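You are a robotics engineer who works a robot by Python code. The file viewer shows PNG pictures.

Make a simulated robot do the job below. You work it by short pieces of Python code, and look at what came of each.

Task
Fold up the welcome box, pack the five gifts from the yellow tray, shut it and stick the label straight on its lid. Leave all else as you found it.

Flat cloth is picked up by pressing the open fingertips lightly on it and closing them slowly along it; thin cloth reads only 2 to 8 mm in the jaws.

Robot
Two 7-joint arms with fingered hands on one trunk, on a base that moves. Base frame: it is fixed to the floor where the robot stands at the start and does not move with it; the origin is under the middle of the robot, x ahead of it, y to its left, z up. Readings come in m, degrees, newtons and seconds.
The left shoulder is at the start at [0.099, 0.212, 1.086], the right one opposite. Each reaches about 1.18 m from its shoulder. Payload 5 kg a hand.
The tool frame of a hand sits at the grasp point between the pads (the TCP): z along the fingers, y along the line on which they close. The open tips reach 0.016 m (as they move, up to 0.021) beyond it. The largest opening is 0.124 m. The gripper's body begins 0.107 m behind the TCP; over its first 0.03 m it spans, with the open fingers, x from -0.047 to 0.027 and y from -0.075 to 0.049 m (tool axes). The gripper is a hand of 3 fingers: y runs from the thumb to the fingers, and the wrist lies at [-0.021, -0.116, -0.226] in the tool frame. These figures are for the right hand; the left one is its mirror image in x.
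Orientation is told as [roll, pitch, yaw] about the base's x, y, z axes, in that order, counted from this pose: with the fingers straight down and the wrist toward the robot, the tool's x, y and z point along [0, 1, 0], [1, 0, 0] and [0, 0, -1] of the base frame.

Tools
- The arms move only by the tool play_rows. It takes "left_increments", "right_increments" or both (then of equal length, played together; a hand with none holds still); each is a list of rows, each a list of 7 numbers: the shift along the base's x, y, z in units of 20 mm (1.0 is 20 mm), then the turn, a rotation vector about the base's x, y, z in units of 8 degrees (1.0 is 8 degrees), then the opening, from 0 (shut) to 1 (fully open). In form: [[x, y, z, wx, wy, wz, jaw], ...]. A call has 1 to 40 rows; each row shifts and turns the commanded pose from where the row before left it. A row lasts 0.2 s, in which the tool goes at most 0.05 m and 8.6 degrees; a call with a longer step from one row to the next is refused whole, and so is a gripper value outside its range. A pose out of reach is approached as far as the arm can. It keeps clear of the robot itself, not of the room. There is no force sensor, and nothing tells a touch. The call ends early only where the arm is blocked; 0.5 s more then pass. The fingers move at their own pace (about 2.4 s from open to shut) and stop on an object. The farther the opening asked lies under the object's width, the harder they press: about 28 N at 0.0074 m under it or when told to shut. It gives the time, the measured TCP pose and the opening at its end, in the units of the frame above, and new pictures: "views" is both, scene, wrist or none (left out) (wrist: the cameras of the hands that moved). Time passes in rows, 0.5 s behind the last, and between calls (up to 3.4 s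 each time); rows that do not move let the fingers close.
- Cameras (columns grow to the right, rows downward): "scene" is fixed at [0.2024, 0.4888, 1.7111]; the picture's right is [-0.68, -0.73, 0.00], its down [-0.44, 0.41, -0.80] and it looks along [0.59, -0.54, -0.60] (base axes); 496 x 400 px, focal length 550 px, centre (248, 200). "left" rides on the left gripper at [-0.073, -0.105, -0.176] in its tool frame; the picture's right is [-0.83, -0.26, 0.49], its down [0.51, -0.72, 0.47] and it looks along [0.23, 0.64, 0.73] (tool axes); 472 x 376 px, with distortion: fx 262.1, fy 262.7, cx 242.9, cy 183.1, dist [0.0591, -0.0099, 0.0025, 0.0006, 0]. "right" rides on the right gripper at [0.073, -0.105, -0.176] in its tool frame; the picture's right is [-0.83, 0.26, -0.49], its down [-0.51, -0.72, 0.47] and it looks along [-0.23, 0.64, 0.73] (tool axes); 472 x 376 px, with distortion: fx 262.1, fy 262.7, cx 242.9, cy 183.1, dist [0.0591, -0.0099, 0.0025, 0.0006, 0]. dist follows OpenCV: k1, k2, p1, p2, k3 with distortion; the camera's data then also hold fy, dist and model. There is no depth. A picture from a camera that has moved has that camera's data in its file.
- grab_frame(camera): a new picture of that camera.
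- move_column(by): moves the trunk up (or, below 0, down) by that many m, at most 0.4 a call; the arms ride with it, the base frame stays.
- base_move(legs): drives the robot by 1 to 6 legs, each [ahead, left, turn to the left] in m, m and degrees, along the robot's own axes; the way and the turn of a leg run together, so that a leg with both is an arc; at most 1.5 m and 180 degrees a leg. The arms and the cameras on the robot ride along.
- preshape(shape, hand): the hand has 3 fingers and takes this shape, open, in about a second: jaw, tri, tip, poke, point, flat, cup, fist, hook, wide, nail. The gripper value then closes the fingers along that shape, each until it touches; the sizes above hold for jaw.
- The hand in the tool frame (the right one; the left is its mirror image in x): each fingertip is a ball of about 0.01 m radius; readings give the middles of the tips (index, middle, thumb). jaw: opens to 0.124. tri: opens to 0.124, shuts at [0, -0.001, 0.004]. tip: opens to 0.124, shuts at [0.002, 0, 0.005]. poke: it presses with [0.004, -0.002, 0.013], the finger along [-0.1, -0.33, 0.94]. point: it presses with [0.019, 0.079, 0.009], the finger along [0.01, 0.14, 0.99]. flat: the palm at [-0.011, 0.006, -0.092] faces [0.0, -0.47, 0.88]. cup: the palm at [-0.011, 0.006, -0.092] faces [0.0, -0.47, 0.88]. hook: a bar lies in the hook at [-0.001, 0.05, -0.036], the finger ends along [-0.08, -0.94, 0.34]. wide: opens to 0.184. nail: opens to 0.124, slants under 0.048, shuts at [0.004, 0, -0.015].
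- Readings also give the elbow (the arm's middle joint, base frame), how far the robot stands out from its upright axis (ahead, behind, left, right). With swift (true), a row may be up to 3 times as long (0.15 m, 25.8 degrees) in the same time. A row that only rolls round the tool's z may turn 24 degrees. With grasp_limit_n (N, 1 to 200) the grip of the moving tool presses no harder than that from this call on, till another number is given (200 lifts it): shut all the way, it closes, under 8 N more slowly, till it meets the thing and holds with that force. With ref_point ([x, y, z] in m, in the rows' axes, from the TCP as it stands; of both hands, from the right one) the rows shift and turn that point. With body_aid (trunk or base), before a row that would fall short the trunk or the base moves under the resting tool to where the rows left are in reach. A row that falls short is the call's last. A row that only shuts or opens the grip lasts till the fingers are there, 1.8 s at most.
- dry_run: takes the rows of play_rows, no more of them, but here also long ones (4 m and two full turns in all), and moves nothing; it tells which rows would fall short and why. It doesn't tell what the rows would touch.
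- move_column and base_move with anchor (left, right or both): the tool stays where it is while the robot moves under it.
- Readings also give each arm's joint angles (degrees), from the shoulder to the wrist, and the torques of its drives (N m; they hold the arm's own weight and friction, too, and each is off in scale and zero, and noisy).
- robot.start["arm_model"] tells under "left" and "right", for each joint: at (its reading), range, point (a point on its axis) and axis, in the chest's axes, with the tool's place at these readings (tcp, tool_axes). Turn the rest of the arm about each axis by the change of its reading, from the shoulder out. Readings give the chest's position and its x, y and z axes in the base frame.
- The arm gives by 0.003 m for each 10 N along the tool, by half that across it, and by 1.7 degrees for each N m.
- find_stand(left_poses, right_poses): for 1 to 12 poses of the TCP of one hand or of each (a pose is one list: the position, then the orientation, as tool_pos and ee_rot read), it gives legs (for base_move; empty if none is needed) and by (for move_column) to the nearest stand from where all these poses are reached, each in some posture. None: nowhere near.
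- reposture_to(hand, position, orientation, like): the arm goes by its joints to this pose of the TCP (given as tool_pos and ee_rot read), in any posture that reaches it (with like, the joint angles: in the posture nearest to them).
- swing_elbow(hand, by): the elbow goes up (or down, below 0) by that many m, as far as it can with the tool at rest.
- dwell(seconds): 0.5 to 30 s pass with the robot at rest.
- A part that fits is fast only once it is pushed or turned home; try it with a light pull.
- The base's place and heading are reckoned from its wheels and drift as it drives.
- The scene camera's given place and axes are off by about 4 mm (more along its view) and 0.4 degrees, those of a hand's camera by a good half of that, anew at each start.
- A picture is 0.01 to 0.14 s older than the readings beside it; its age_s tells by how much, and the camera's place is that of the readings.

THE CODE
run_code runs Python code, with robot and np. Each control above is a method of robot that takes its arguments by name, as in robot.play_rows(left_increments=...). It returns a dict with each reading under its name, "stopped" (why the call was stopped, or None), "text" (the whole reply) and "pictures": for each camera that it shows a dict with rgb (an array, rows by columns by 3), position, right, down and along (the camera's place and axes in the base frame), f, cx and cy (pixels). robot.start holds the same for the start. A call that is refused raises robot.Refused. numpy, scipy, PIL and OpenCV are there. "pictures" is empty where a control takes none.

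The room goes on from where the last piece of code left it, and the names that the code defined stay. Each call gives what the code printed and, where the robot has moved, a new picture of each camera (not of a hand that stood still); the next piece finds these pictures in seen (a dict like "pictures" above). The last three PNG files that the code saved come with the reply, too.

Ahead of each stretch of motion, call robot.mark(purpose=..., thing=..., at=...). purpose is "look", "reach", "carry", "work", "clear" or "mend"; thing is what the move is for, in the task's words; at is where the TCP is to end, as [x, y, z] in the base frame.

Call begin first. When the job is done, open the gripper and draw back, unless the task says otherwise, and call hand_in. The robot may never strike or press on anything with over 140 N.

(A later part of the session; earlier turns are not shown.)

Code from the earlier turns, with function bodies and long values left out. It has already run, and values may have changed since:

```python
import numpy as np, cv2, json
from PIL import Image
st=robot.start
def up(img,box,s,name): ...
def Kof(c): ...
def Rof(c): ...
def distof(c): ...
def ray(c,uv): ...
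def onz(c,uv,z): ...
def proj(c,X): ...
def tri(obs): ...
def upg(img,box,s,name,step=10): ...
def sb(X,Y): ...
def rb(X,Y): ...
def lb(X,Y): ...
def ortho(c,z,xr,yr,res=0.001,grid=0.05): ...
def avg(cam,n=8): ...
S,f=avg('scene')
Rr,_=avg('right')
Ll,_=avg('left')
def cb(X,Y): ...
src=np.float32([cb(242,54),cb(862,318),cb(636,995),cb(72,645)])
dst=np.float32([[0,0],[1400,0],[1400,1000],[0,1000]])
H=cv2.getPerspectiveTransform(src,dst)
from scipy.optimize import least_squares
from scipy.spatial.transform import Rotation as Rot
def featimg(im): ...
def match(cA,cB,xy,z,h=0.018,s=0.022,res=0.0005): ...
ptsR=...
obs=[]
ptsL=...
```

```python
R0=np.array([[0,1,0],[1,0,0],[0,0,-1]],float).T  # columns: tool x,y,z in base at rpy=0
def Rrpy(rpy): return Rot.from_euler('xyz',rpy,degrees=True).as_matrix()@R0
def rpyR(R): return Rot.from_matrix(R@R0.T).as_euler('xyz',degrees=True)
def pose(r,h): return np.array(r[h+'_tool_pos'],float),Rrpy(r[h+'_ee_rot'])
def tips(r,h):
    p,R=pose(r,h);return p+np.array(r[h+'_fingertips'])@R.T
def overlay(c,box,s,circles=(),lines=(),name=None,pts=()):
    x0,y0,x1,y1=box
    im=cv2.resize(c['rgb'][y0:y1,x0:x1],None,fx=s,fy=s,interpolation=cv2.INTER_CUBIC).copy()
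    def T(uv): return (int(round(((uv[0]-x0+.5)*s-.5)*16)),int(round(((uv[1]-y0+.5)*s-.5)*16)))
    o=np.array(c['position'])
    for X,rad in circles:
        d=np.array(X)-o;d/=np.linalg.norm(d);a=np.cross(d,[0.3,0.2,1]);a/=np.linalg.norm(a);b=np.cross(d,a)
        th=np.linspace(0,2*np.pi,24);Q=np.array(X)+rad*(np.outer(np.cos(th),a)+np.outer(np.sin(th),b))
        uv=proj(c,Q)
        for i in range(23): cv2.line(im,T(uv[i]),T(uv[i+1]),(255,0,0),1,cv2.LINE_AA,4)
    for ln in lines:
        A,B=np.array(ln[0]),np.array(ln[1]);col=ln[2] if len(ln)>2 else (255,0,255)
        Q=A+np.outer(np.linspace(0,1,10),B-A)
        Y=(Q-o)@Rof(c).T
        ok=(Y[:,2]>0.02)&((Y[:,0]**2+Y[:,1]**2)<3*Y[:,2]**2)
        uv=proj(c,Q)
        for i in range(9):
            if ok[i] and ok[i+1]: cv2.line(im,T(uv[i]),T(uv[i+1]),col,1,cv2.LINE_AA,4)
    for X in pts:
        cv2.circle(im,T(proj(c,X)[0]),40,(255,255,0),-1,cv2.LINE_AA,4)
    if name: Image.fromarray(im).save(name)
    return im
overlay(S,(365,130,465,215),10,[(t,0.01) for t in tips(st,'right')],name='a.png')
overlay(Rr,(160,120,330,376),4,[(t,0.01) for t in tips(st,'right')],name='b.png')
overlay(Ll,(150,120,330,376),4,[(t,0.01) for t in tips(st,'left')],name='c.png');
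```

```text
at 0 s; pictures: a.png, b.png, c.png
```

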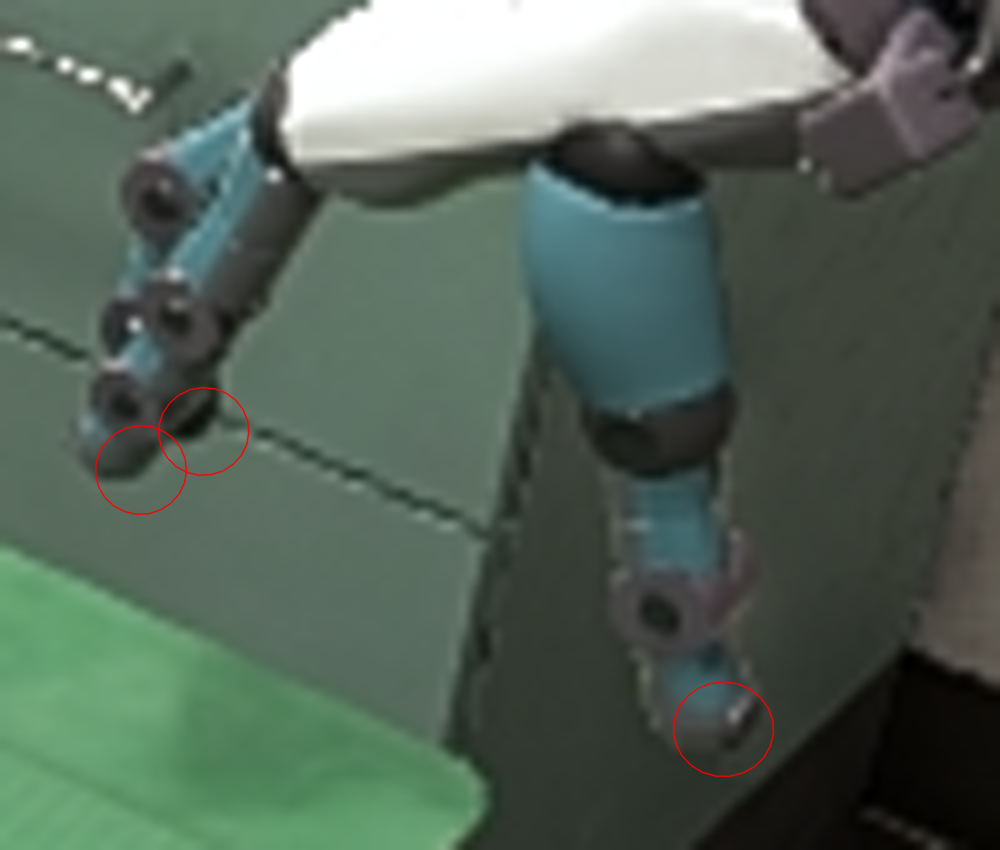

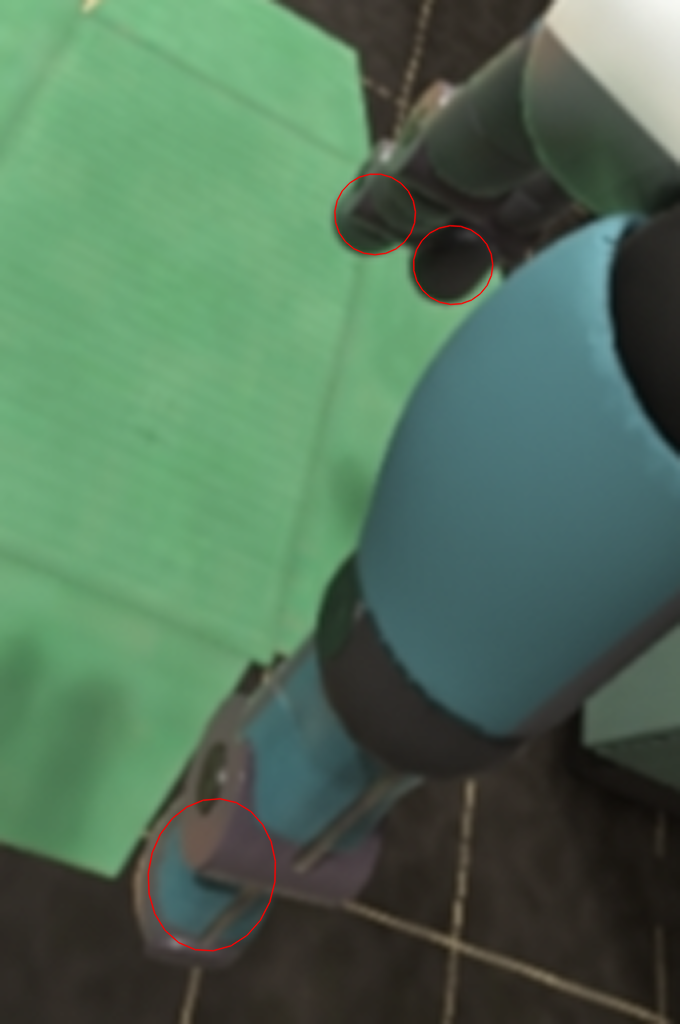

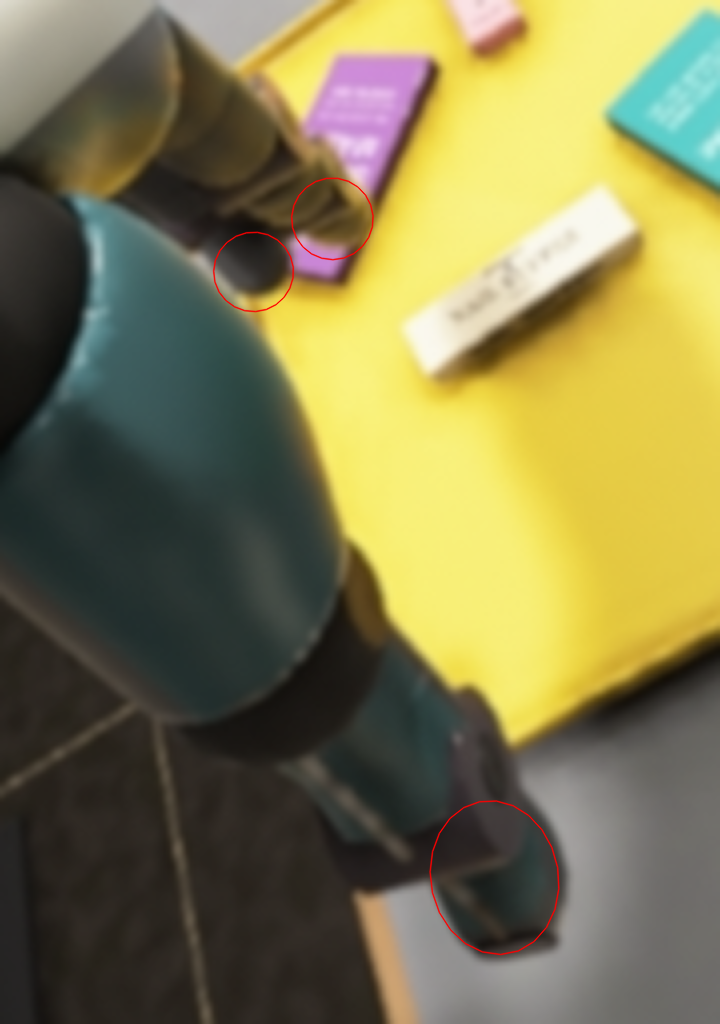

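```python
def corr(c,x):
    c=dict(c);R=Rof(c)
    c['position']=np.array(c['position'])+R.T@x[:3]
    R2=Rot.from_rotvec(x[3:6]).as_matrix()@R
    c['right'],c['down'],c['along']=R2
    return c
use=[o for o in obs if o[0] in ('slotFL','slotFR','lidF','earFRo','earFRi','innFR','lflapF','lidN','earNRo','earFLo','earFLo2','earFLi','slitFL')]
tR=tips(st,'right');tL=tips(st,'left')
def ab(X,Y): return np.array([365+(X+.5)/10-.5,130+(Y+.5)/10-.5])
def bb(X,Y): return np.array([160+(X+.5)/4-.5,120+(Y+.5)/4-.5])
def cb2(X,Y): return np.array([150+(X+.5)/4-.5,120+(Y+.5)/4-.5])
def res(x):
    cs,cr,cl=corr(S,x[0:6]),corr(Rr,x[6:12]),corr(Ll,x[12:18]);z=x[18]
    r=[x[0:3]/0.003,x[3:6]/np.radians(.3),x[6:9]/.0018,x[9:12]/np.radians(.2),x[12:15]/.0018,x[15:18]/np.radians(.2)]
    for k,w,a,b,m in use:
        r.append((onz(cs,a,z)-onz(cr if w=='R' else cl,b,z))[:2]/0.0008)
    r.append((proj(cs,tR)-[ab(120,440),ab(182,402),ab(705,705)]).ravel()/0.6)
    r.append((proj(cr,tR[:2])-[bb(377,212),bb(450,262)]).ravel()/1.2)
    r.append((proj(cl,tL[:2])-[cb2(330,213),cb2(250,260)]).ravel()/1.2)
    return np.concatenate(r)
x0=np.zeros(19);x0[18]=0.868
sol=least_squares(res,x0,x_scale=0.003);xc=sol.x
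print(xc[:18].reshape(3,6)*[1000,1000,1000,57.3,57.3,57.3],xc[18],np.sqrt(np.diag(np.linalg.inv(sol.jac.T@sol.jac)))[18])
print(res(xc).round(1))
CAL={'scene':xc[0:6],'right':xc[6:12],'left':xc[12:18]}
Sc=corr(S,CAL['scene']);Rc=corr(Rr,CAL['right']);Lc=corr(Ll,CAL['left']);ZB=xc[18]
Image.fromarray(ortho(Sc,ZB,(0.48,1.1),(-0.58,0.04),0.0005,0.02*2.5)).save('o1.png')
```

```text
[[ 3.12428245e+00 -2.81931871e+00 -4.51621788e-01  3.91994325e-01
  -4.13513039e-02 -3.08886260e-01]
 [ 5.24750457e-01 -2.12203528e-01 -4.82795202e-01 -4.97445338e-02
  -5.50606945e-02 -1.58198680e-01]
 [ 4.81076015e-01  1.44479775e+00 -5.20035766e-01  7.59584836e-02
  -5.83433130e-02 -1.82489802e-03]] 0.8616059429206875 0.0014300107006305557
[ 1.  -0.9 -0.2  1.3 -0.1 -1.   0.3 -0.1 -0.3 -0.2 -0.3 -0.8  0.3  0.8
 -0.3  0.4 -0.3 -0.  -0.2  0.3  0.2  0.7  0.1  0.3  2.1  1.1 -0.2 -0.4
 -1.6  1.2 -0.  -0.  -0.8 -3.1  0.9  0.4  0.6 -0.7  0.3 -0.1 -0.4 -0.1
 -0.   0.   0.2 -0.4  0.3 -0.6 -0.3 -1.8 -1.2  0.8 -0.2  0.8 -0.2 -0.4
  0.1  0.9]
at 0 s; pictures: o1.png
```

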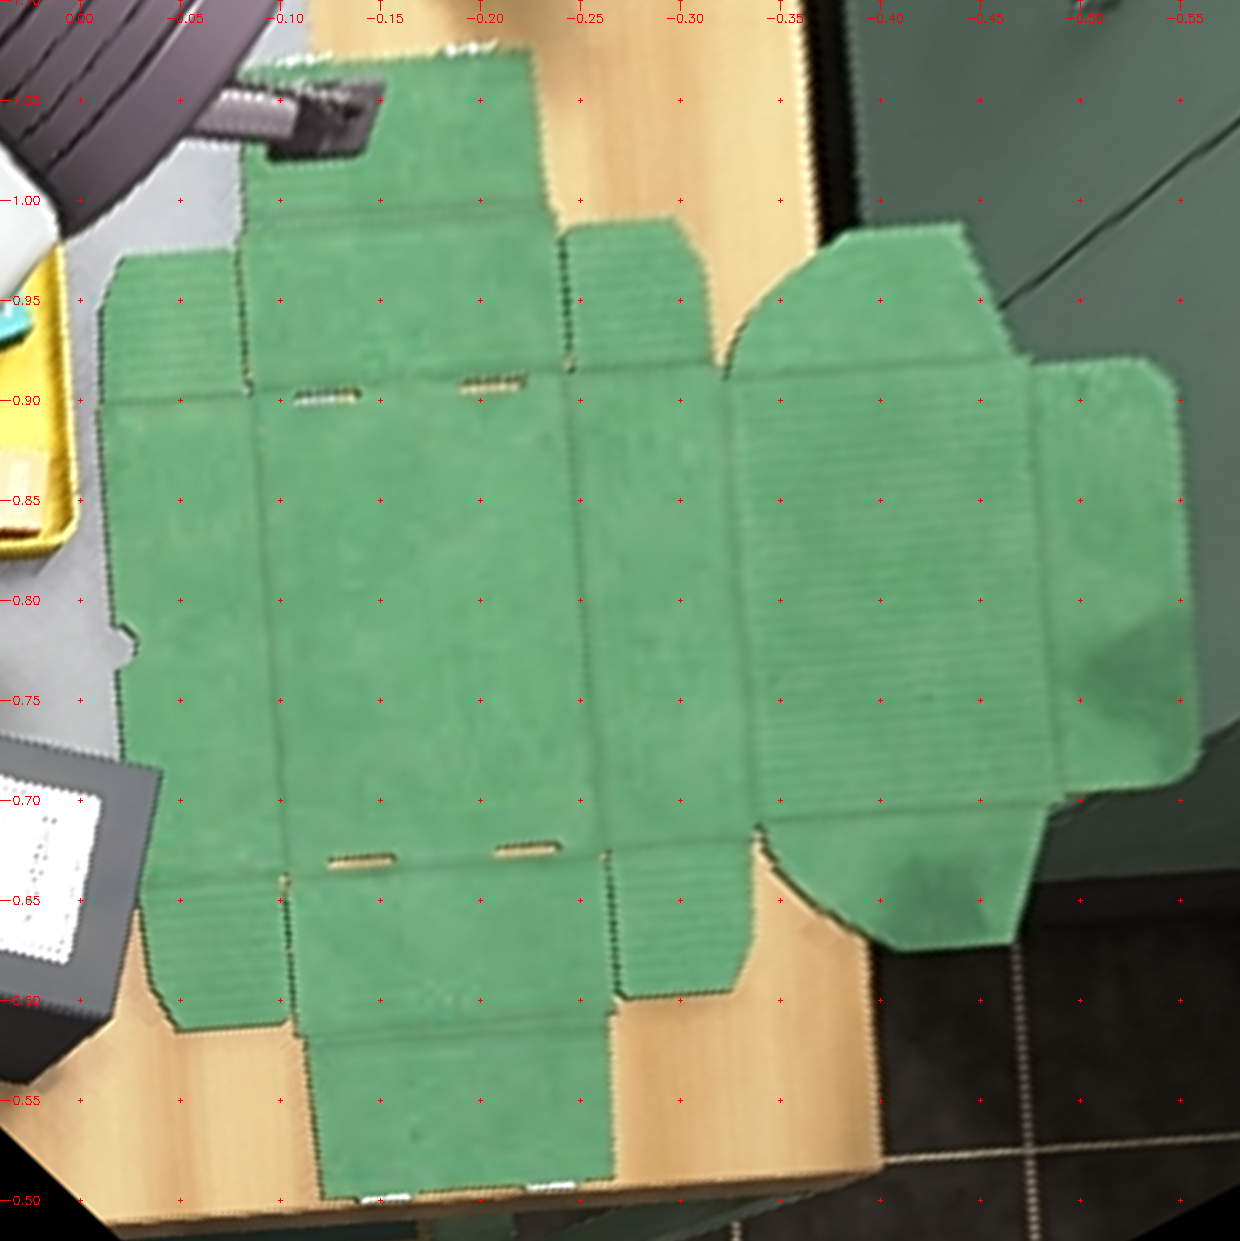

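```python
def Rz(a): 
    a=np.radians(a);return np.array([[np.cos(a),-np.sin(a),0],[np.sin(a),np.cos(a),0],[0,0,1]])
def Rx(a): return Rot.from_euler('x',a,degrees=True).as_matrix()
def Ry(a): return Rot.from_euler('y',a,degrees=True).as_matrix()
BOX={'o':np.array([0.7885,-0.174,0.859]),'yaw':4.3}
def W(p): return BOX['o']+np.array(p,float)@Rz(BOX['yaw']).T
def Bx(P): return (np.array(P,float)-BOX['o'])@Rz(BOX['yaw'])
def camB(c):
    c=dict(c);c['position']=Bx(c['position'])
    for k in('right','down','along'): c[k]=np.array(c[k])@Rz(BOX['yaw'])
    return c
def enh(im,k=2.5):
    f=im.astype(np.float32);b=cv2.GaussianBlur(f,(0,0),8);return np.clip(b+(f-b)*k,0,255).astype(np.uint8)
Image.fromarray(enh(ortho(camB(Sc),0.0026,(-0.3,0.3),(-0.4,0.2),0.0005,0.05))).save('o1.png')
Image.fromarray(enh(ortho(camB(Rc),0.0026,(-0.3,0.3),(-0.4,0.2),0.0005,0.05))).save('o2.png')
```

```text
at 0 s; pictures: o1.png, o2.png
```

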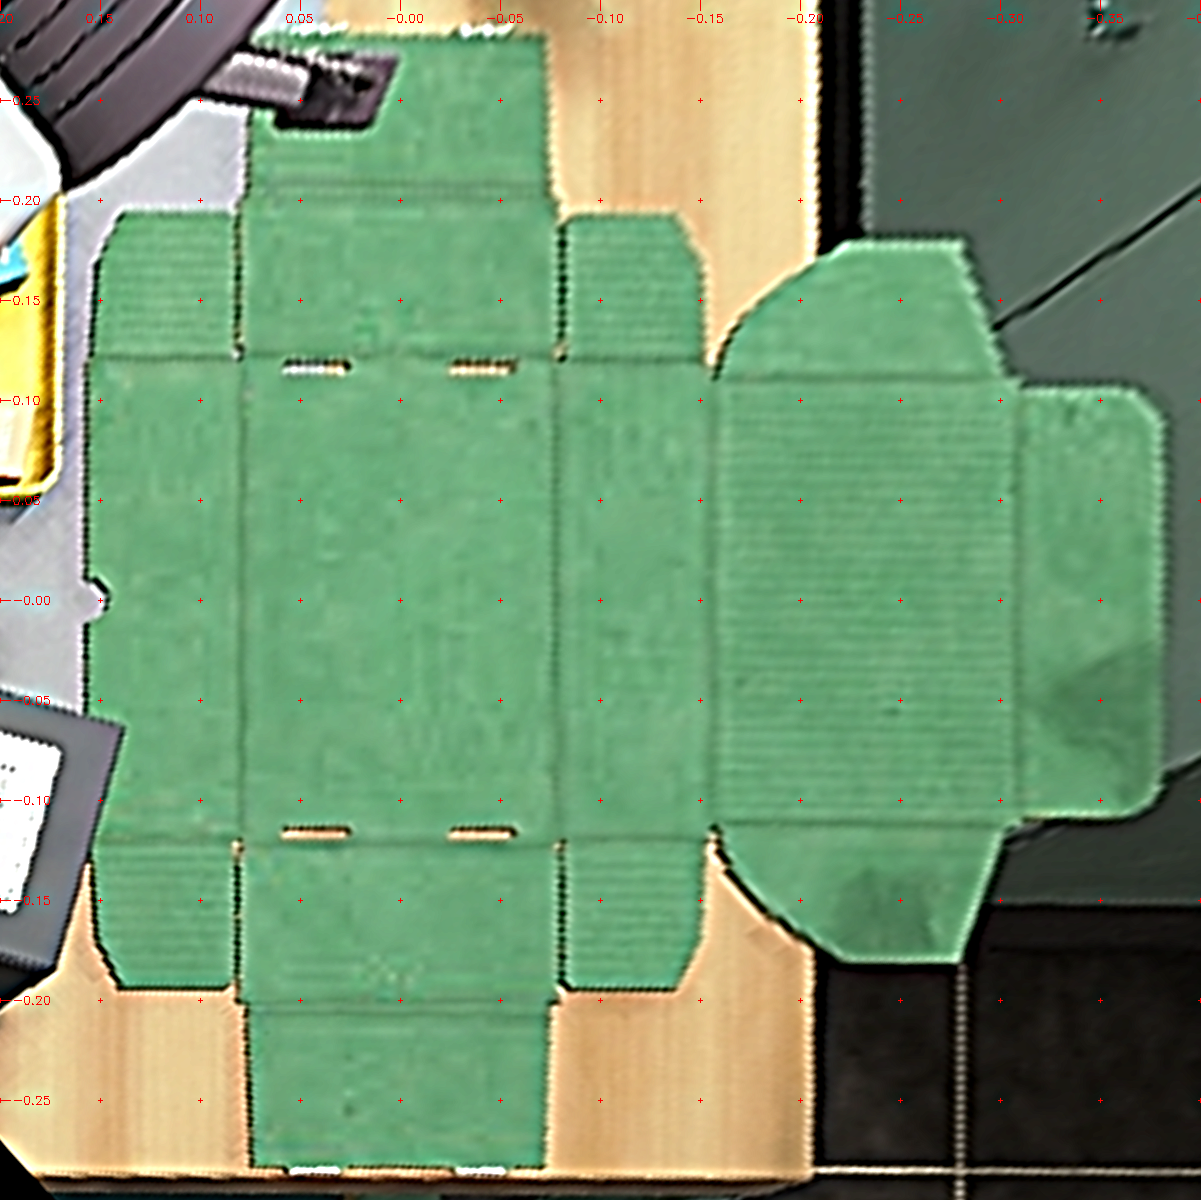

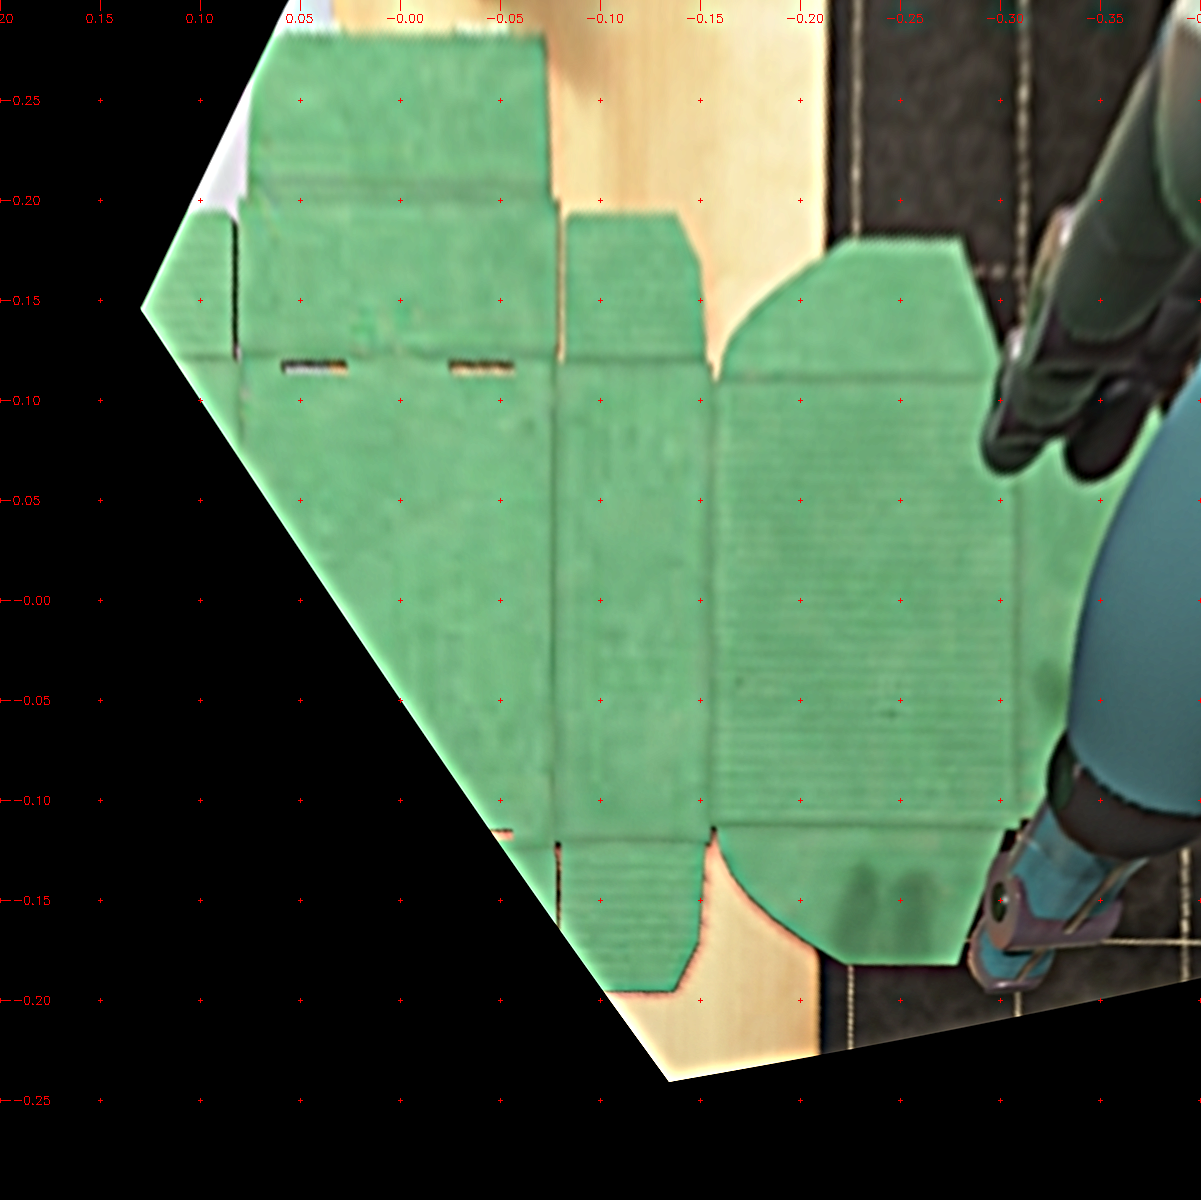

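```python
BOX['o']=W([0,0.0005,0])
T_=0.0026
def Hm(R=np.eye(3),t=(0,0,0)):
    M=np.eye(4);M[:3,:3]=R;M[:3,3]=t;return M
HU,HV,HH=0.1215,0.0785,0.078
ANG0=dict(F=0,B=0,eFn=0,eFf=0,eBn=0,eBf=0,Sn=0,Rn=0,In=0,Sf=0,Rf=0,If=0,L=0,T=0,Dn=0,Df=0)
def panels(A):
    # each panel: (4x4 frame in box coordinates, polygon in (a along hinge, s outward)); z of frame = inside normal
    A={**ANG0,**A};out={}
    def child(M,org,dirdeg,ang): # hinge at org (2d in the parent), outward direction dirdeg
        return M@Hm(Rz(dirdeg-90),(org[0],org[1],0))@Hm(Rx(ang))
    M0=Hm(t=(0,0,T_/2));out['base']=(M0,[(-HU,-HV),(HU,-HV),(HU,HV),(-HU,HV)])
    F=child(M0,(0,HV),90,A['F']);out['F']=(F,[(-.12,0),(.12,0),(.12,.0775),(.01,.0775),(0,.0675),(-.01,.0775),(-.12,.0775)])
    B=child(M0,(0,-HV),-90,A['B']);out['B']=(B,[(-.12,0),(.12,0),(.12,HH),(-.12,HH)])
    ear=[(.004,0),(.074,0),(.072,.048),(.06,.074),(.004,.074)]
    for nm,M,sg in(('eFf',F,1),('eFn',F,-1),('eBn',B,1),('eBf',B,-1)):
        out[nm]=(child(M,(sg*.12,0),90-90*sg,A[nm]),[(-sg*a,s) for a,s in ear])
    L=child(B,(0,HH),90,A['L']);out['L']=(L,[(-.111,0),(.111,0),(.111,.153),(-.111,.153)])
    out['T']=(child(L,(0,.153),90,A['T']),[(-.108,0),(.108,0),(.108,.056),(.102,.068),(.09,.074),(-.09,.074),(-.102,.068),(-.108,.056)])
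    dust=[(.003,0),(.146,0),(.124,.07),(.068,.07),(.035,.052),(.012,.028)]
    for nm,sg in(('Dn',1),('Df',-1)):
        out[nm]=(child(L,(sg*.111,0),90-90*sg,A[nm]),[(-sg*a,s) for a,s in dust])
    for e,sg in(('f',1),('n',-1)):
        So=child(M0,(sg*HU,0),90-90*sg,A['S'+e]);out['S'+e]=(So,[(-.078,0),(.078,0),(.078,.078),(-.078,.078)])
        Rr_=child(So,(0,.078),90,A['R'+e]);out['R'+e]=(Rr_,[(-.076,0),(.076,0),(.076,.0075),(-.076,.0075)])
        out['I'+e]=(child(Rr_,(0,.0075),90,A['I'+e]),[(-.0755,0),(.0755,0),(.0735,.0755),(-.0735,.0755)])
    return out
def ppt(pn,nm,a,s,n=0): return (pn[nm][0]@np.array([a,s,n,1.]))[:3]
def boxlines(A,col=(255,0,255),only=None):
    pn=panels(A);ls=[]
    for nm,(M,poly) in pn.items():
        if only and nm not in only: continue
        q=[W(ppt(pn,nm,a,s)) for a,s in poly]
        ls+=[(q[i],q[(i+1)%len(q)],col) for i in range(len(q))]
    return ls
overlay(Sc,(165,165,440,400),4,lines=boxlines({}),name='a.png')
AM=st['arm_model']
def fk(h,q,chest):
    m=AM[h];M=np.eye(4);pts=[];axs=[]
    for i in range(7):
        p=np.array(m['point'][i]);a=np.array(m['axis'][i]);a/=np.linalg.norm(a)
        pts.append(M[:3,:3]@p+M[:3,3]);axs.append(M[:3,:3]@a)
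        R=Rot.from_rotvec(a*np.radians(q[i]-m['at'][i])).as_matrix();M=M@Hm(R,p-R@p)
    cp,cR=chest
    return cp+cR@(M[:3,:3]@np.array(m['tcp'])+M[:3,3]),cR@M[:3,:3]@np.array(m['tool_axes']).T,cp+np.array(pts)@cR.T,np.array(axs)@cR.T
def chest(r): return np.array(r['chest position']),np.array(r['chest axes']).T
for h in('left','right'):
    p,R,pts,axs=fk(h,st[h+'_joint angles'],chest(st));print(p.round(3),rpyR(R).round(1));print(pts.round(3))
d=robot.dry_run(left_increments=[[0,-7,-4,0,0,-10,1]]);print(d)
print(robot.find_stand(left_poses=[[1.07,-0.15,0.87,0,0,0],[0.5,-0.19,0.87,0,0,0],[0.77,0,0.87,0,-30,-86]],right_poses=[[1.07,-0.15,0.87,0,0,0],[0.5,-0.19,0.87,0,0,0]]))
# finger joints of the open right hand from the scene picture
p,R=pose(st,'right')
def onplane(c,uv,p0,n):
    d=ray(c,uv);o=np.array(c['position']);return o+d*((p0-o)@n)/(d@n)
for nm,xy,tx in[('iMCP',(265,115),.02),('iPIP',(180,315),.022),('iDIP',(122,400),.02),('mPIP',(158,195),-.005),('mDIP',(130,325),-.006),('tb',(620,165),.005),('tMCP',(660,440),0.0),('tIP',(660,610),.012)]:
    print(nm,((onplane(Sc,ab(*xy),p+R[:,0]*tx,R[:,0])-p)@R).round(3))
```

```text
[0.831 0.192 1.003] [-0. -0.  0.]
[[0.1   0.128 1.086]
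 [0.1   0.212 1.086]
 [0.21  0.282 1.027]
 [0.491 0.43  0.914]
 [0.584 0.37  1.008]
 [0.715 0.213 1.228]
 [0.749 0.213 1.184]]
[ 0.682 -0.431  1.014] [0.  0.  0.1]
[[ 0.1   -0.128  1.086]
 [ 0.1   -0.212  1.086]
 [ 0.11  -0.342  1.145]
 [ 0.169 -0.642  1.286]
 [ 0.309 -0.6    1.28 ]
 [ 0.567 -0.452  1.24 ]
 [ 0.6   -0.452  1.196]]
{'stopped': None, 'text': 'every row is in reach\nleft fingertips at the last pose, as now bent (base frame): [[0.834, -0.02, 0.919], [0.858, -0.016, 0.918], [0.818, 0.122, 0.921]]', 'every row is in reach': '', 'left fingertips at the last pose, as now bent (base frame)': [[0.834, -0.02, 0.919], [0.858, -0.016, 0.918], [0.818, 0.122, 0.921]], 'pictures': {}}
{'stopped': None, 'text': 'legs: [[0.15, 0.3, 0.0], [0.0, 0.0, -15.0]]\nby: -0.2', 'legs': [[0.15, 0.3, 0.0], [0.0, 0.0, -15.0]], 'by': -0.2, 'pictures': {}}
iMCP [ 0.02   0.043 -0.097]
iPIP [ 0.022  0.054 -0.042]
iDIP [ 0.02   0.066 -0.013]
mPIP [-0.005  0.081 -0.049]
mDIP [-0.006  0.083 -0.013]
tb [ 0.005 -0.03  -0.111]
tMCP [ 0.    -0.049 -0.051]
tIP [ 0.012 -0.064 -0.021]
at 0 s; pictures: scene, a.png
```

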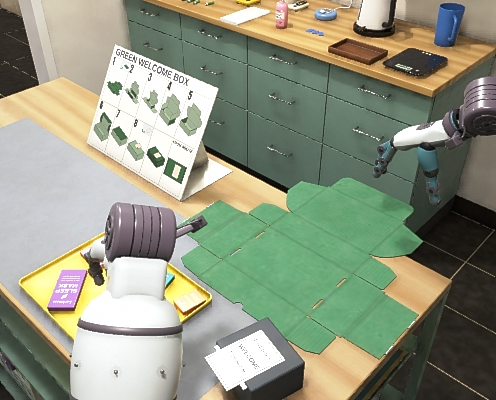

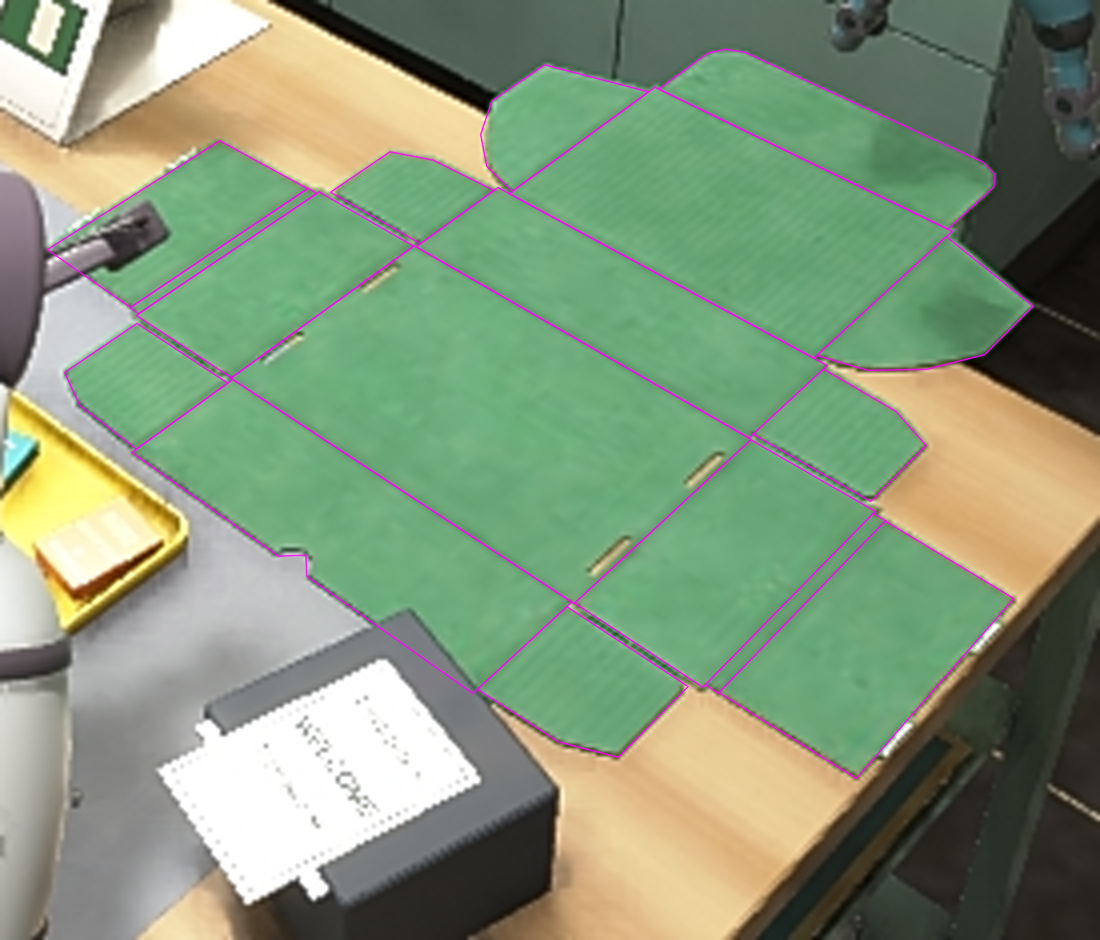

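```python
def pb(X,Y): return (195+(X+.5)/9-.5,310+(Y+.5)/9-.5)
b=onz(Sc,pb(970,692),0.859);print(b)
for z in np.arange(0.92,0.97,0.01): print(z,onz(Sc,pb(985,470),z).round(3))
def show(r,hs=('left','right')):
    print('t',r.get('clock'),'stopped',r['stopped'])
    for h in hs:
        p,R=pose(r,h)
        print(h,'W',p.round(4),'B',Bx(p).round(4),'rpy',r[h+'_ee_rot'],'w',r[h+'_width'],r[h+'_shape'],'q',r[h+'_joint angles'],'elb',r[h+'_elbow'])
        print('   tipsB',Bx(tips(r,h)).round(4).tolist(),'tau',r[h+'_joint torques'])
robot.mark(purpose='reach',thing='welcome box blank',at=[0.83,0.19,1.0])
r=robot.move_column(by=0.17,anchor='both');print(r['text'])
```

```text
[0.55933487 0.0239504  0.859     ]
0.92 [0.565 0.019 0.92 ]
0.93 [0.56  0.025 0.93 ]
0.9400000000000001 [0.555 0.031 0.94 ]
0.9500000000000001 [0.551 0.037 0.95 ]
0.9600000000000001 [0.546 0.042 0.96 ]
clock: 3.1
left_tool_pos: [0.83, 0.1905, 1.0019]
left_ee_rot: [0.1, 0.0, 0.1]
left_width: 0.1236
left_shape: jaw
left_fingertips: [[-0.0093, 0.07, 0.0033], [0.0158, 0.0707, 0.0051], [-0.0001, -0.0711, 0.0018]]
left_joint angles: [76.6, 31.5, -33.7, 100.4, 33.4, -93.4, 34.1]
left_joint torques: [39.43, 4.08, 12.22, 9.17, -0.57, 0.99, 0.19]
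left_elbow: [0.411, 0.4446, 1.0041]
right_tool_pos: [0.6821, -0.4316, 1.0115]
right_ee_rot: [0.0, -0.1, 0.0]
right_width: 0.1236
right_shape: jaw
right_fingertips: [[0.0091, 0.071, 0.0046], [-0.0155, 0.0715, 0.0056], [0.0003, -0.0722, 0.0027]]
right_joint angles: [-2.7, 116.5, 13.0, 115.6, 71.5, -36.1, 54.1]
right_joint torques: [25.33, 25.87, 14.93, -6.48, -0.29, 0.79, 0.3]
right_elbow: [0.2082, -0.6332, 1.4218]
trunk travel left (down, up): [-0.445, 0.118]
robot x, y, heading: [-0.0022, 0.001, -0.3]
stands out: [0.926, 0.26, 0.54, 0.731]
chest position: [0.0513, 0.0, 1.2576]
chest axes: [[0.8956, 0.0, -0.4449], [0.0, 1.0, 0.0], [0.4449, 0.0, 0.8956]]
at 3 s; pictures: scene
```

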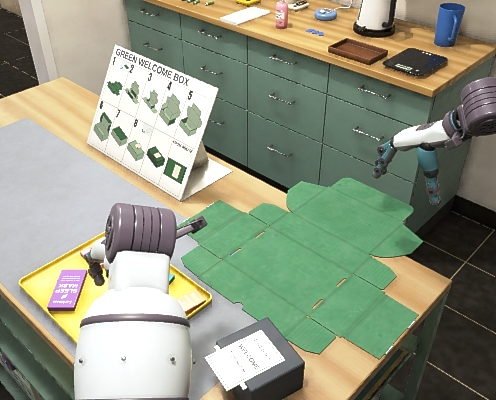

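```python
last=r
def ik(h,p,R,q0,ch,it=60):
    q=np.array(q0,float);rng=np.array(AM[h]['range'])
    for k in range(it):
        pp,RR,pts,axs=fk(h,q,ch)
        e=np.r_[p-pp,0.3*Rot.from_matrix(R@RR.T).as_rotvec()]
        if np.linalg.norm(e)<2e-4: break
        J=np.r_[np.cross(axs,pp-pts).T,0.3*axs.T]
        free=np.ones(7)
        for _ in range(2):
            Jf=J*free;dq=Jf.T@np.linalg.solve(Jf@Jf.T+1e-4*np.eye(6),e)
            bad=((q<=rng[:,0]+2.01)&(dq<0))|((q>=rng[:,1]-2.01)&(dq>0))
            if not bad.any(): break
            free[bad]=0
        m=np.abs(dq).max()
        if m>0.15: dq*=0.15/m
        q=np.clip(q+np.degrees(dq),rng[:,0]+2,rng[:,1]-2)
    return q,np.linalg.norm(e),pts
keys={'left':[(0.775,-0.02,0.865,-10,0,-86),(1.03,-0.08,0.865,-10,0,-86),(1.05,-0.15,0.87,0,0,4),(0.56,-0.11,0.865,-10,0,-86),(1.08,0.13,0.87,0,0,-86),(0.62,0.17,0.93,-50,0,-90),(0.70,-0.16,0.875,0,0,4),(0.88,-0.16,0.875,0,0,4)],
'right':[(0.70,-0.16,0.875,0,0,4),(0.8,-0.42,0.84,40,0,94),(0.5,-0.19,0.85,0,0,4),(0.56,-0.19,0.87,0,-30,4),(1.05,-0.15,0.87,0,0,4),(0.97,-0.27,0.89,0,0,60)]}
def keyR(k): return Rx(k[3])@Ry(k[4])@Rz(k[5])@R0
for stand in[(0,0),(0.1,-0.1),(0.15,-0.1)]:
    cp,cR=chest(last);ch=(cp+[stand[0],stand[1],0],cR);print(stand)
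    for h in keys:
        for k in keys[h]:
            q,e,pts=ik(h,np.array(k[:3]),keyR(k),last[h+'_joint angles'],ch,150)
            print('  ',h,k,q.round(0),round(e,3),pts[3].round(2))
```

```text
(0, 0)
   left (0.775, -0.02, 0.865, -10, 0, -86) [ 74.  22. -42.  81.  81. -76. -49.] 0.0 [0.42 0.36 0.96]
   left (1.03, -0.08, 0.865, -10, 0, -86) [103.  -7. -37.   7.  80. -71. -86.] 0.069 [0.53 0.15 1.14]
   left (1.05, -0.15, 0.87, 0, 0, 4) [101. -17. -50.  14.  21. -54.  40.] 0.02 [0.51 0.03 1.18]
   left (0.56, -0.11, 0.865, -10, 0, -86) [ 63.  26. -49. 114.  67. -71. -23.] 0.0 [0.35 0.39 0.91]
   left (1.08, 0.13, 0.87, 0, 0, -86) [106.   3. -38.   5.  73. -78. -92.] 0.1 [0.54 0.23 1.16]
   left (0.62, 0.17, 0.93, -50, 0, -90) [ 43.  37. -10.  97. 123. -78. -73.] 0.0 [0.22 0.49 0.89]
   left (0.7, -0.16, 0.875, 0, 0, 4) [  71.    5.  -56.  101.    8. -103.   61.] 0.0 [0.42 0.22 0.92]
   left (0.88, -0.16, 0.875, 0, 0, 4) [ 82.  -1. -51.  70.  12. -85.  52.] 0.0 [0.47 0.17 0.99]
   right (0.7, -0.16, 0.875, 0, 0, 4) [-40. 140.  39. 118.  42. -46. 100.] 0.0 [ 0.43 -0.5   1.38]
   right (0.8, -0.42, 0.84, 40, 0, 94) [ -64.  125.   64.   62.  162.  -75. -112.] 0.127 [ 0.37 -0.59  1.23]
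   right (0.5, -0.19, 0.85, 0, 0, 4) [-46. 125.  38. 142.  23. -63. 105.] 0.007 [ 0.35 -0.59  1.31]
   right (0.56, -0.19, 0.87, 0, -30, 4) [-57. 126.  36. 142. -17. -82. 118.] 0.0 [ 0.37 -0.59  1.26]
   right (1.05, -0.15, 0.87, 0, 0, 4) [-64. 145.  71.  72.  64. -35.  52.] 0.094 [ 0.48 -0.46  1.23]
   right (0.97, -0.27, 0.89, 0, 0, 60) [-64. 145.  70.  52. 136. -48. -62.] 0.023 [ 0.48 -0.46  1.23]
(0.1, -0.1)
   left (0.775, -0.02, 0.865, -10, 0, -86) [ 64.  36. -37. 100.  85. -76. -46.] 0.0 [0.43 0.37 0.95]
   left (1.03, -0.08, 0.865, -10, 0, -86) [ 91.   9. -39.  38.  83. -80. -74.] 0.0 [0.61 0.17 1.07]
   left (1.05, -0.15, 0.87, 0, 0, 4) [ 83.   4. -47.  64.  16. -78.  43.] 0.0 [0.58 0.12 1.01]
   left (0.56, -0.11, 0.865, -10, 0, -86) [ 52.  40. -43. 131.  70. -70. -23.] 0.0 [0.36 0.4  0.91]
   left (1.08, 0.13, 0.87, 0, 0, -86) [105.  10. -39.   5.  77. -85. -97.] 0.021 [0.63 0.19 1.16]
   left (0.62, 0.17, 0.93, -50, 0, -90) [ 27.  44.   5. 105. 131. -84. -76.] 0.0 [0.21 0.44 0.9 ]
   left (0.7, -0.16, 0.875, 0, 0, 4) [  63.   17.  -55.  122.    8. -110.   62.] 0.0 [0.46 0.22 0.88]
   left (0.88, -0.16, 0.875, 0, 0, 4) [ 72.  12. -50.  97.  13. -95.  53.] 0.0 [0.52 0.19 0.93]
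   right (0.7, -0.16, 0.875, 0, 0, 4) [-48. 145.  50. 129.  38. -64. 109.] 0.0 [ 0.57 -0.56  1.34]
   right (0.8, -0.42, 0.84, 40, 0, 94) [ -64.  118.   64.   83.  162.  -62. -110.] 0.095 [ 0.42 -0.72  1.23]
   right (0.5, -0.19, 0.85, 0, 0, 4) [-64. 142.  55. 142.  31. -83. 113.] 0.07 [ 0.57 -0.58  1.23]
   right (0.56, -0.19, 0.87, 0, -30, 4) [-64. 145.  35. 142. -16. -98. 127.] 0.066 [ 0.57 -0.57  1.22]
   right (1.05, -0.15, 0.87, 0, 0, 4) [-64. 145.  72.  86.  53. -44.  68.] 0.125 [ 0.58 -0.56  1.24]
   right (0.97, -0.27, 0.89, 0, 0, 60) [-58. 142.  64.  75. 127. -38. -43.] 0.0 [ 0.57 -0.58  1.27]
(0.15, -0.1)
   left (0.775, -0.02, 0.865, -10, 0, -86) [ 60.  39. -36. 108.  85. -74. -43.] 0.0 [0.45 0.4  0.94]
   left (1.03, -0.08, 0.865, -10, 0, -86) [ 83.  15. -40.  56.  83. -79. -64.] 0.0 [0.63 0.22 1.02]
   left (1.05, -0.15, 0.87, 0, 0, 4) [ 79.   8. -47.  76.  15. -83.  46.] 0.0 [0.61 0.15 0.98]
   left (0.56, -0.11, 0.865, -10, 0, -86) [ 48.  42. -44. 137.  66. -69. -19.] 0.0 [0.38 0.41 0.91]
   left (1.08, 0.13, 0.87, 0, 0, -86) [ 93.  20. -39.  36.  80. -88. -81.] 0.0 [0.65 0.25 1.09]
   left (0.62, 0.17, 0.93, -50, 0, -90) [ 18.  44.  10. 111. 132. -83. -76.] 0.0 [0.21 0.45 0.91]
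   left (0.7, -0.16, 0.875, 0, 0, 4) [  65.   19.  -62.  128.   10. -113.   70.] 0.0 [0.52 0.24 0.9 ]
   left (0.88, -0.16, 0.875, 0, 0, 4) [ 69.  14. -51. 105.  12. -99.  56.] 0.0 [0.56 0.2  0.92]
   right (0.7, -0.16, 0.875, 0, 0, 4) [-48. 145.  49. 136.  36. -69. 114.] 0.0 [ 0.62 -0.56  1.34]
   right (0.8, -0.42, 0.84, 40, 0, 94) [ -64.  113.   63.   90.  162.  -61. -111.] 0.084 [ 0.44 -0.74  1.23]
   right (0.5, -0.19, 0.85, 0, 0, 4) [-64. 145.  53. 142.  33. -87. 119.] 0.11 [ 0.63 -0.56  1.22]
   right (0.56, -0.19, 0.87, 0, -30, 4) [-64. 145.  28. 142. -24. -97. 132.] 0.105 [ 0.62 -0.57  1.21]
   right (1.05, -0.15, 0.87, 0, 0, 4) [-64. 145.  72.  90.  51. -48.  71.] 0.107 [ 0.63 -0.56  1.24]
   right (0.97, -0.27, 0.89, 0, 0, 60) [-54. 138.  59.  85. 123. -33. -37.] 0.0 [ 0.59 -0.61  1.29]
at 3 s; pictures: none, as the robot has not moved
```

```python
robot.mark(purpose='reach',thing='welcome box blank',at=[0.72,-0.21,0.97])
r=robot.base_move(legs=[[0.11,-0.09,0]],anchor='both');print(r['text']);last=r
```

```text
clock: 6.8
left_tool_pos: [0.8282, 0.1924, 1.003]
left_ee_rot: [0.1, 0.0, 0.1]
left_width: 0.1236
left_shape: jaw
left_fingertips: [[-0.0093, 0.07, 0.0033], [0.0158, 0.0707, 0.0051], [-0.0001, -0.0711, 0.0018]]
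left_joint angles: [64.4, 45.3, -24.3, 117.0, 41.1, -94.3, 35.6]
left_joint torques: [31.3, 12.35, 12.6, 7.34, -0.65, 1.23, 0.33]
left_elbow: [0.4156, 0.4504, 0.9967]
right_tool_pos: [0.6803, -0.4311, 1.0143]
right_ee_rot: [0.0, -0.1, 0.0]
right_width: 0.1236
right_shape: jaw
right_fingertips: [[0.0091, 0.071, 0.0046], [-0.0155, 0.0715, 0.0056], [0.0003, -0.0722, 0.0027]]
right_joint angles: [4.5, 110.5, 11.0, 135.6, 57.7, -49.3, 70.8]
right_joint torques: [18.23, 26.14, 13.47, -4.89, -0.59, 0.4, 0.24]
right_elbow: [0.271, -0.7467, 1.4]
trunk travel left (down, up): [-0.445, 0.119]
robot x, y, heading: [0.1061, -0.0863, -0.0]
stands out: [0.815, 0.26, 0.638, 0.752]
chest position: [0.1592, -0.0883, 1.2602]
chest axes: [[0.8976, -0.0005, -0.4408], [0.0004, 1.0, -0.0002], [0.4408, 0.0, 0.8976]]
at 7 s; pictures: scene
```

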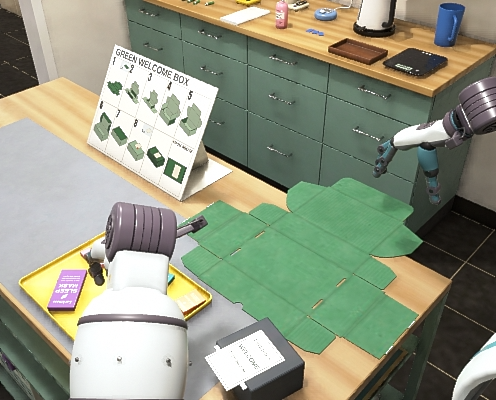

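```python
def swivel(h,p,R,ch,q0=None,n=40):
    rng=np.array(AM[h]['range']);out=[]
    q0=q0 if q0 is not None else ([70,30,-45,100,30,-80,30] if h=='left' else [70,30,-45,100,30,-80,30])
    q,e,pts=ik(h,p,R,q0,ch,200)
    if e>1e-3: return []
    for sg in(1,-1):
        qq=q.copy();prev=None
        for k in range(n):
            pp,RR,pts,axs=fk(h,qq,ch);J=np.r_[np.cross(axs,pp-pts).T,axs.T]
            nv=np.linalg.svd(J)[2][-1]
            if prev is None: nv*=sg*np.sign(nv[2])
            elif nv@prev<0: nv=-nv
            prev=nv;qq,e,pts=ik(h,p,R,np.clip(qq+12*nv,rng[:,0]+2,rng[:,1]-2),ch,20)
            mg=np.minimum(qq-rng[:,0],rng[:,1]-qq).min()
            if e>1e-3 or mg<3: break
            out.append((qq.copy(),pts[3].copy(),mg))
    return sorted(out,key=lambda o:o[1][2])
def RB(yaw=0,pitch=0,roll=0):
    # tool orientation in the box frame: yaw about up, pitch>0 lowers the wrist (fingers point forward), roll about the heading
    return Rz(BOX['yaw']+yaw)@Ry(-pitch)@Rx(roll)@R0
pR=W([-0.07,-0.03,0.10]);RR_=RB(30)
for o in swivel('right',pR,RR_,chest(last))[::2]: print(o[0].round(0),o[1].round(2),round(o[2]))
q=np.array(last['right_joint angles'])
```

```text
[  49.   15.  -10.  129.   34. -109.   -2.] [ 0.39 -0.42  0.84] 6
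[ 53.  28. -19. 129.  43. -99.  10.] [ 0.4  -0.51  0.88] 15
[ 60.  40. -31. 129.  49. -89.  20.] [ 0.41 -0.59  0.95] 15
[ 76.  53. -52. 129.  55. -75.  31.] [ 0.43 -0.66  1.07] 15
[ 89.  57. -69. 129.  57. -67.  37.] [ 0.44 -0.68  1.13] 15
[104.  59. -85. 129.  58. -60.  42.] [ 0.45 -0.69  1.2 ] 15
[ 119.   59. -102.  129.   58.  -53.   47.] [ 0.46 -0.69  1.26] 15
[ 133.   56. -119.  129.   58.  -45.   53.] [ 0.47 -0.68  1.32] 15
[ 145.   50. -134.  129.   55.  -37.   61.] [ 0.48 -0.65  1.39] 13
at 7 s; pictures: none, as the robot has not moved
```

```python
like=[85,56,-64,129,56,-69,35]
qg,e,_=ik('right',pR,RR_,like,chest(last))
zs=[]
for t in np.linspace(0,1,9):
    p,R,pts,_=fk('right',q+(qg-q)*t,chest(last));print(p.round(3),rpyR(R).round(0),pts[3].round(2));zs.append(p[2])
if min(zs)>0.91:
    robot.mark(purpose='reach',thing='welcome box blank (hold its base)',at=pR.tolist())
    r=robot.reposture_to(hand='right',position=pR.tolist(),orientation=rpyR(RR_).tolist(),like=qg.tolist());show(r);last=r
```

```text
[ 0.68  -0.43   1.015] [ 0. -0. -0.] [ 0.27 -0.75  1.4 ]
[ 0.675 -0.467  1.008] [ 1. -1. -3.] [ 0.24 -0.76  1.36]
[ 0.671 -0.48   0.992] [ 3. -0. -4.] [ 0.21 -0.78  1.3 ]
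[ 0.673 -0.469  0.973] [ 5.  0. -3.] [ 0.21 -0.78  1.25]
[ 0.681 -0.438  0.956] [7. 1. 1.] [ 0.23 -0.77  1.19]
[ 0.693 -0.39   0.945] [8. 1. 7.] [ 0.27 -0.76  1.15]
[ 0.705 -0.332  0.942] [ 7.  0. 15.] [ 0.32 -0.74  1.12]
[ 0.715 -0.269  0.948] [ 5. -0. 24.] [ 0.37 -0.71  1.11]
[ 0.721 -0.209  0.959] [ 0. -0. 34.] [ 0.44 -0.68  1.12]
t 12.1 stopped None
left W [0.8286 0.1919 1.0032] B [0.0674 0.3614 0.1442] rpy [0.1, 0.0, 0.1] w 0.1238 jaw q [64.4, 45.3, -24.3, 117.0, 41.1, -94.3, 35.6] elb [0.4156, 0.4504, 0.9967]
   tipsB [[0.1366, 0.347, 0.1409], [0.1403, 0.3724, 0.1387], [-0.0035, 0.3665, 0.1424]] tau [30.53, 12.61, 12.48, 6.71, -0.62, 1.14, 0.23]
right W [ 0.7212 -0.2081  0.9589] B [-0.0697 -0.0295  0.0999] rpy [0.0, -0.1, 34.4] w 0.1237 jaw q [83.2, 55.6, -61.2, 128.6, 56.0, -70.2, 34.1] elb [0.4365, -0.6793, 1.1036]
   tipsB [[-0.0128, 0.014, 0.0954], [-0.0, -0.007, 0.0944], [-0.1323, -0.0654, 0.0971]] tau [29.12, 10.66, 14.9, 1.85, -0.4, 1.05, 0.32]
at 12 s; pictures: scene, right
```

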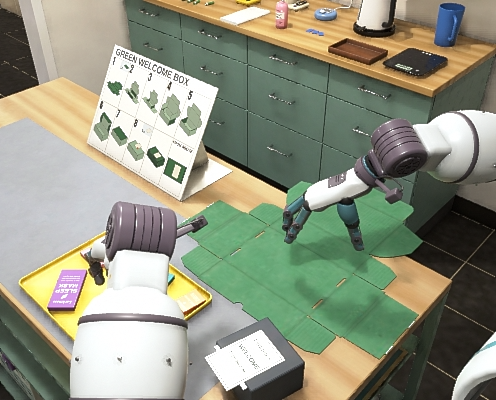

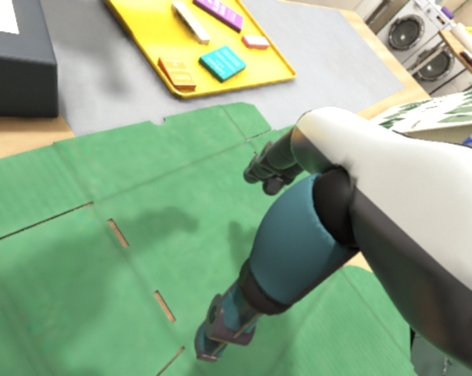

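```python
def cam(name,src=None):
    return corr((src or seen)[name],CAL[name])
PICS=[]
def keep(tag):
    PICS.append((tag,dict(seen),last))
keep('hover')
c=cam('right')
overlay(c,(0,0,330,376),3,lines=boxlines({}),name='a.png')
up(c['rgb'],(100,0,310,130),6,'b.png')
overlay(cam('scene'),(265,100,430,270),6,[(t,0.01) for t in tips(last,'right')],name='c.png')
from scipy.spatial.transform import Slerp
CMD={h:[*pose(last,h),1.0] for h in('left','right')}
CMD['right'][0]=pR.copy();CMD['right'][1]=RR_.copy()
def resample(start,wps,v=0.03,w=7.5,ease=True,n=None):
    # start, wps: (p,R,jaw); returns poses, one per row
    P=[start]+[(np.array(a[0],float),a[1],a[2]) for a in wps]
    seg=[max(np.linalg.norm(P[i+1][0]-P[i][0])/v,np.degrees(Rot.from_matrix(P[i+1][1]@P[i][1].T).magnitude())/w,abs(P[i+1][2]-P[i][2])/0.12,1e-6) for i in range(len(P)-1)]
    cs=np.r_[0,np.cumsum(seg)]
    if n is None: n=int(np.ceil(cs[-1]+(1.0 if ease and cs[-1]>2 else 0)))
    n=max(n,1)
    wts=np.ones(n)
    if ease and n>2: wts[0]=wts[-1]=0.5
    ss=np.cumsum(wts)/wts.sum()*cs[-1];out=[]
    for s in ss:
        i=min(np.searchsorted(cs,s,side='left')-1,len(seg)-1);i=max(i,0);t=np.clip((s-cs[i])/seg[i],0,1)
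        rv=Rot.from_matrix(P[i+1][1]@P[i][1].T).as_rotvec()
        out.append((P[i][0]+(P[i+1][0]-P[i][0])*t,Rot.from_rotvec(rv*t).as_matrix()@P[i][1],P[i][2]+(P[i+1][2]-P[i][2])*t))
    return out
def path(h,wps,start=None,**k): return resample(tuple(start if start is not None else CMD[h]),wps,**k)
def torows(h,ps):
    p,R,j=CMD[h];rows=[]
    for a in ps:
        rows.append([*((a[0]-p)/0.02),*(np.degrees(Rot.from_matrix(a[1]@R.T).as_rotvec())/8),float(np.clip(a[2],0,1))]);p,R=a[0],a[1]
    return [[float(x) for x in r] for r in rows]
def pad(ps,n): return ps+[ps[-1]]*(n-len(ps))
def play(L=None,R=None,dry=False,quiet=False,**kw):
    global last
    ps={h:x for h,x in(('left',L),('right',R)) if x}
    n=max(len(x) for x in ps.values());ps={h:pad(list(x),n) for h,x in ps.items()}
    if dry:
        d=robot.dry_run(**{h+'_increments':torows(h,x[:40]) for h,x in ps.items()});print(n,'rows:',d['text'][:600]);return d
    for i in range(0,n,40):
        r=robot.play_rows(**{h+'_increments':torows(h,x[i:i+40]) for h,x in ps.items()},**kw);last=r
        for h,x in ps.items():
            a=x[i:i+40][-1];CMD[h]=[a[0].copy(),a[1].copy(),a[2]]
        if r['stopped']:
            print('STOPPED',r['text'])
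            for h in ps: CMD[h][0],CMD[h][1]=pose(r,h)
            break
    if not quiet:
        show(r,list(ps))
        for h in ps:
            p,Rm=pose(r,h);print('   err mm',((p-CMD[h][0])*1000).round(1),'deg',np.degrees(Rot.from_matrix(Rm@CMD[h][1].T).as_rotvec()).round(1),'tool tips',r[h+'_fingertips'])
    return r
def predict(h,ps,every=3):
    q=np.array(last[h+'_joint angles']);ch=chest(last)
    for i,a in enumerate(ps):
        q,e,pts=ik(h,a[0],a[1],q,ch)
        if i%every==0 or i==len(ps)-1: print('  ',i,q.round(0),'e',round(e,3),'elbow',pts[3].round(2),'wrist',pts[5].round(2))
```

```text
at 12 s; pictures: a.png, b.png, c.png
```

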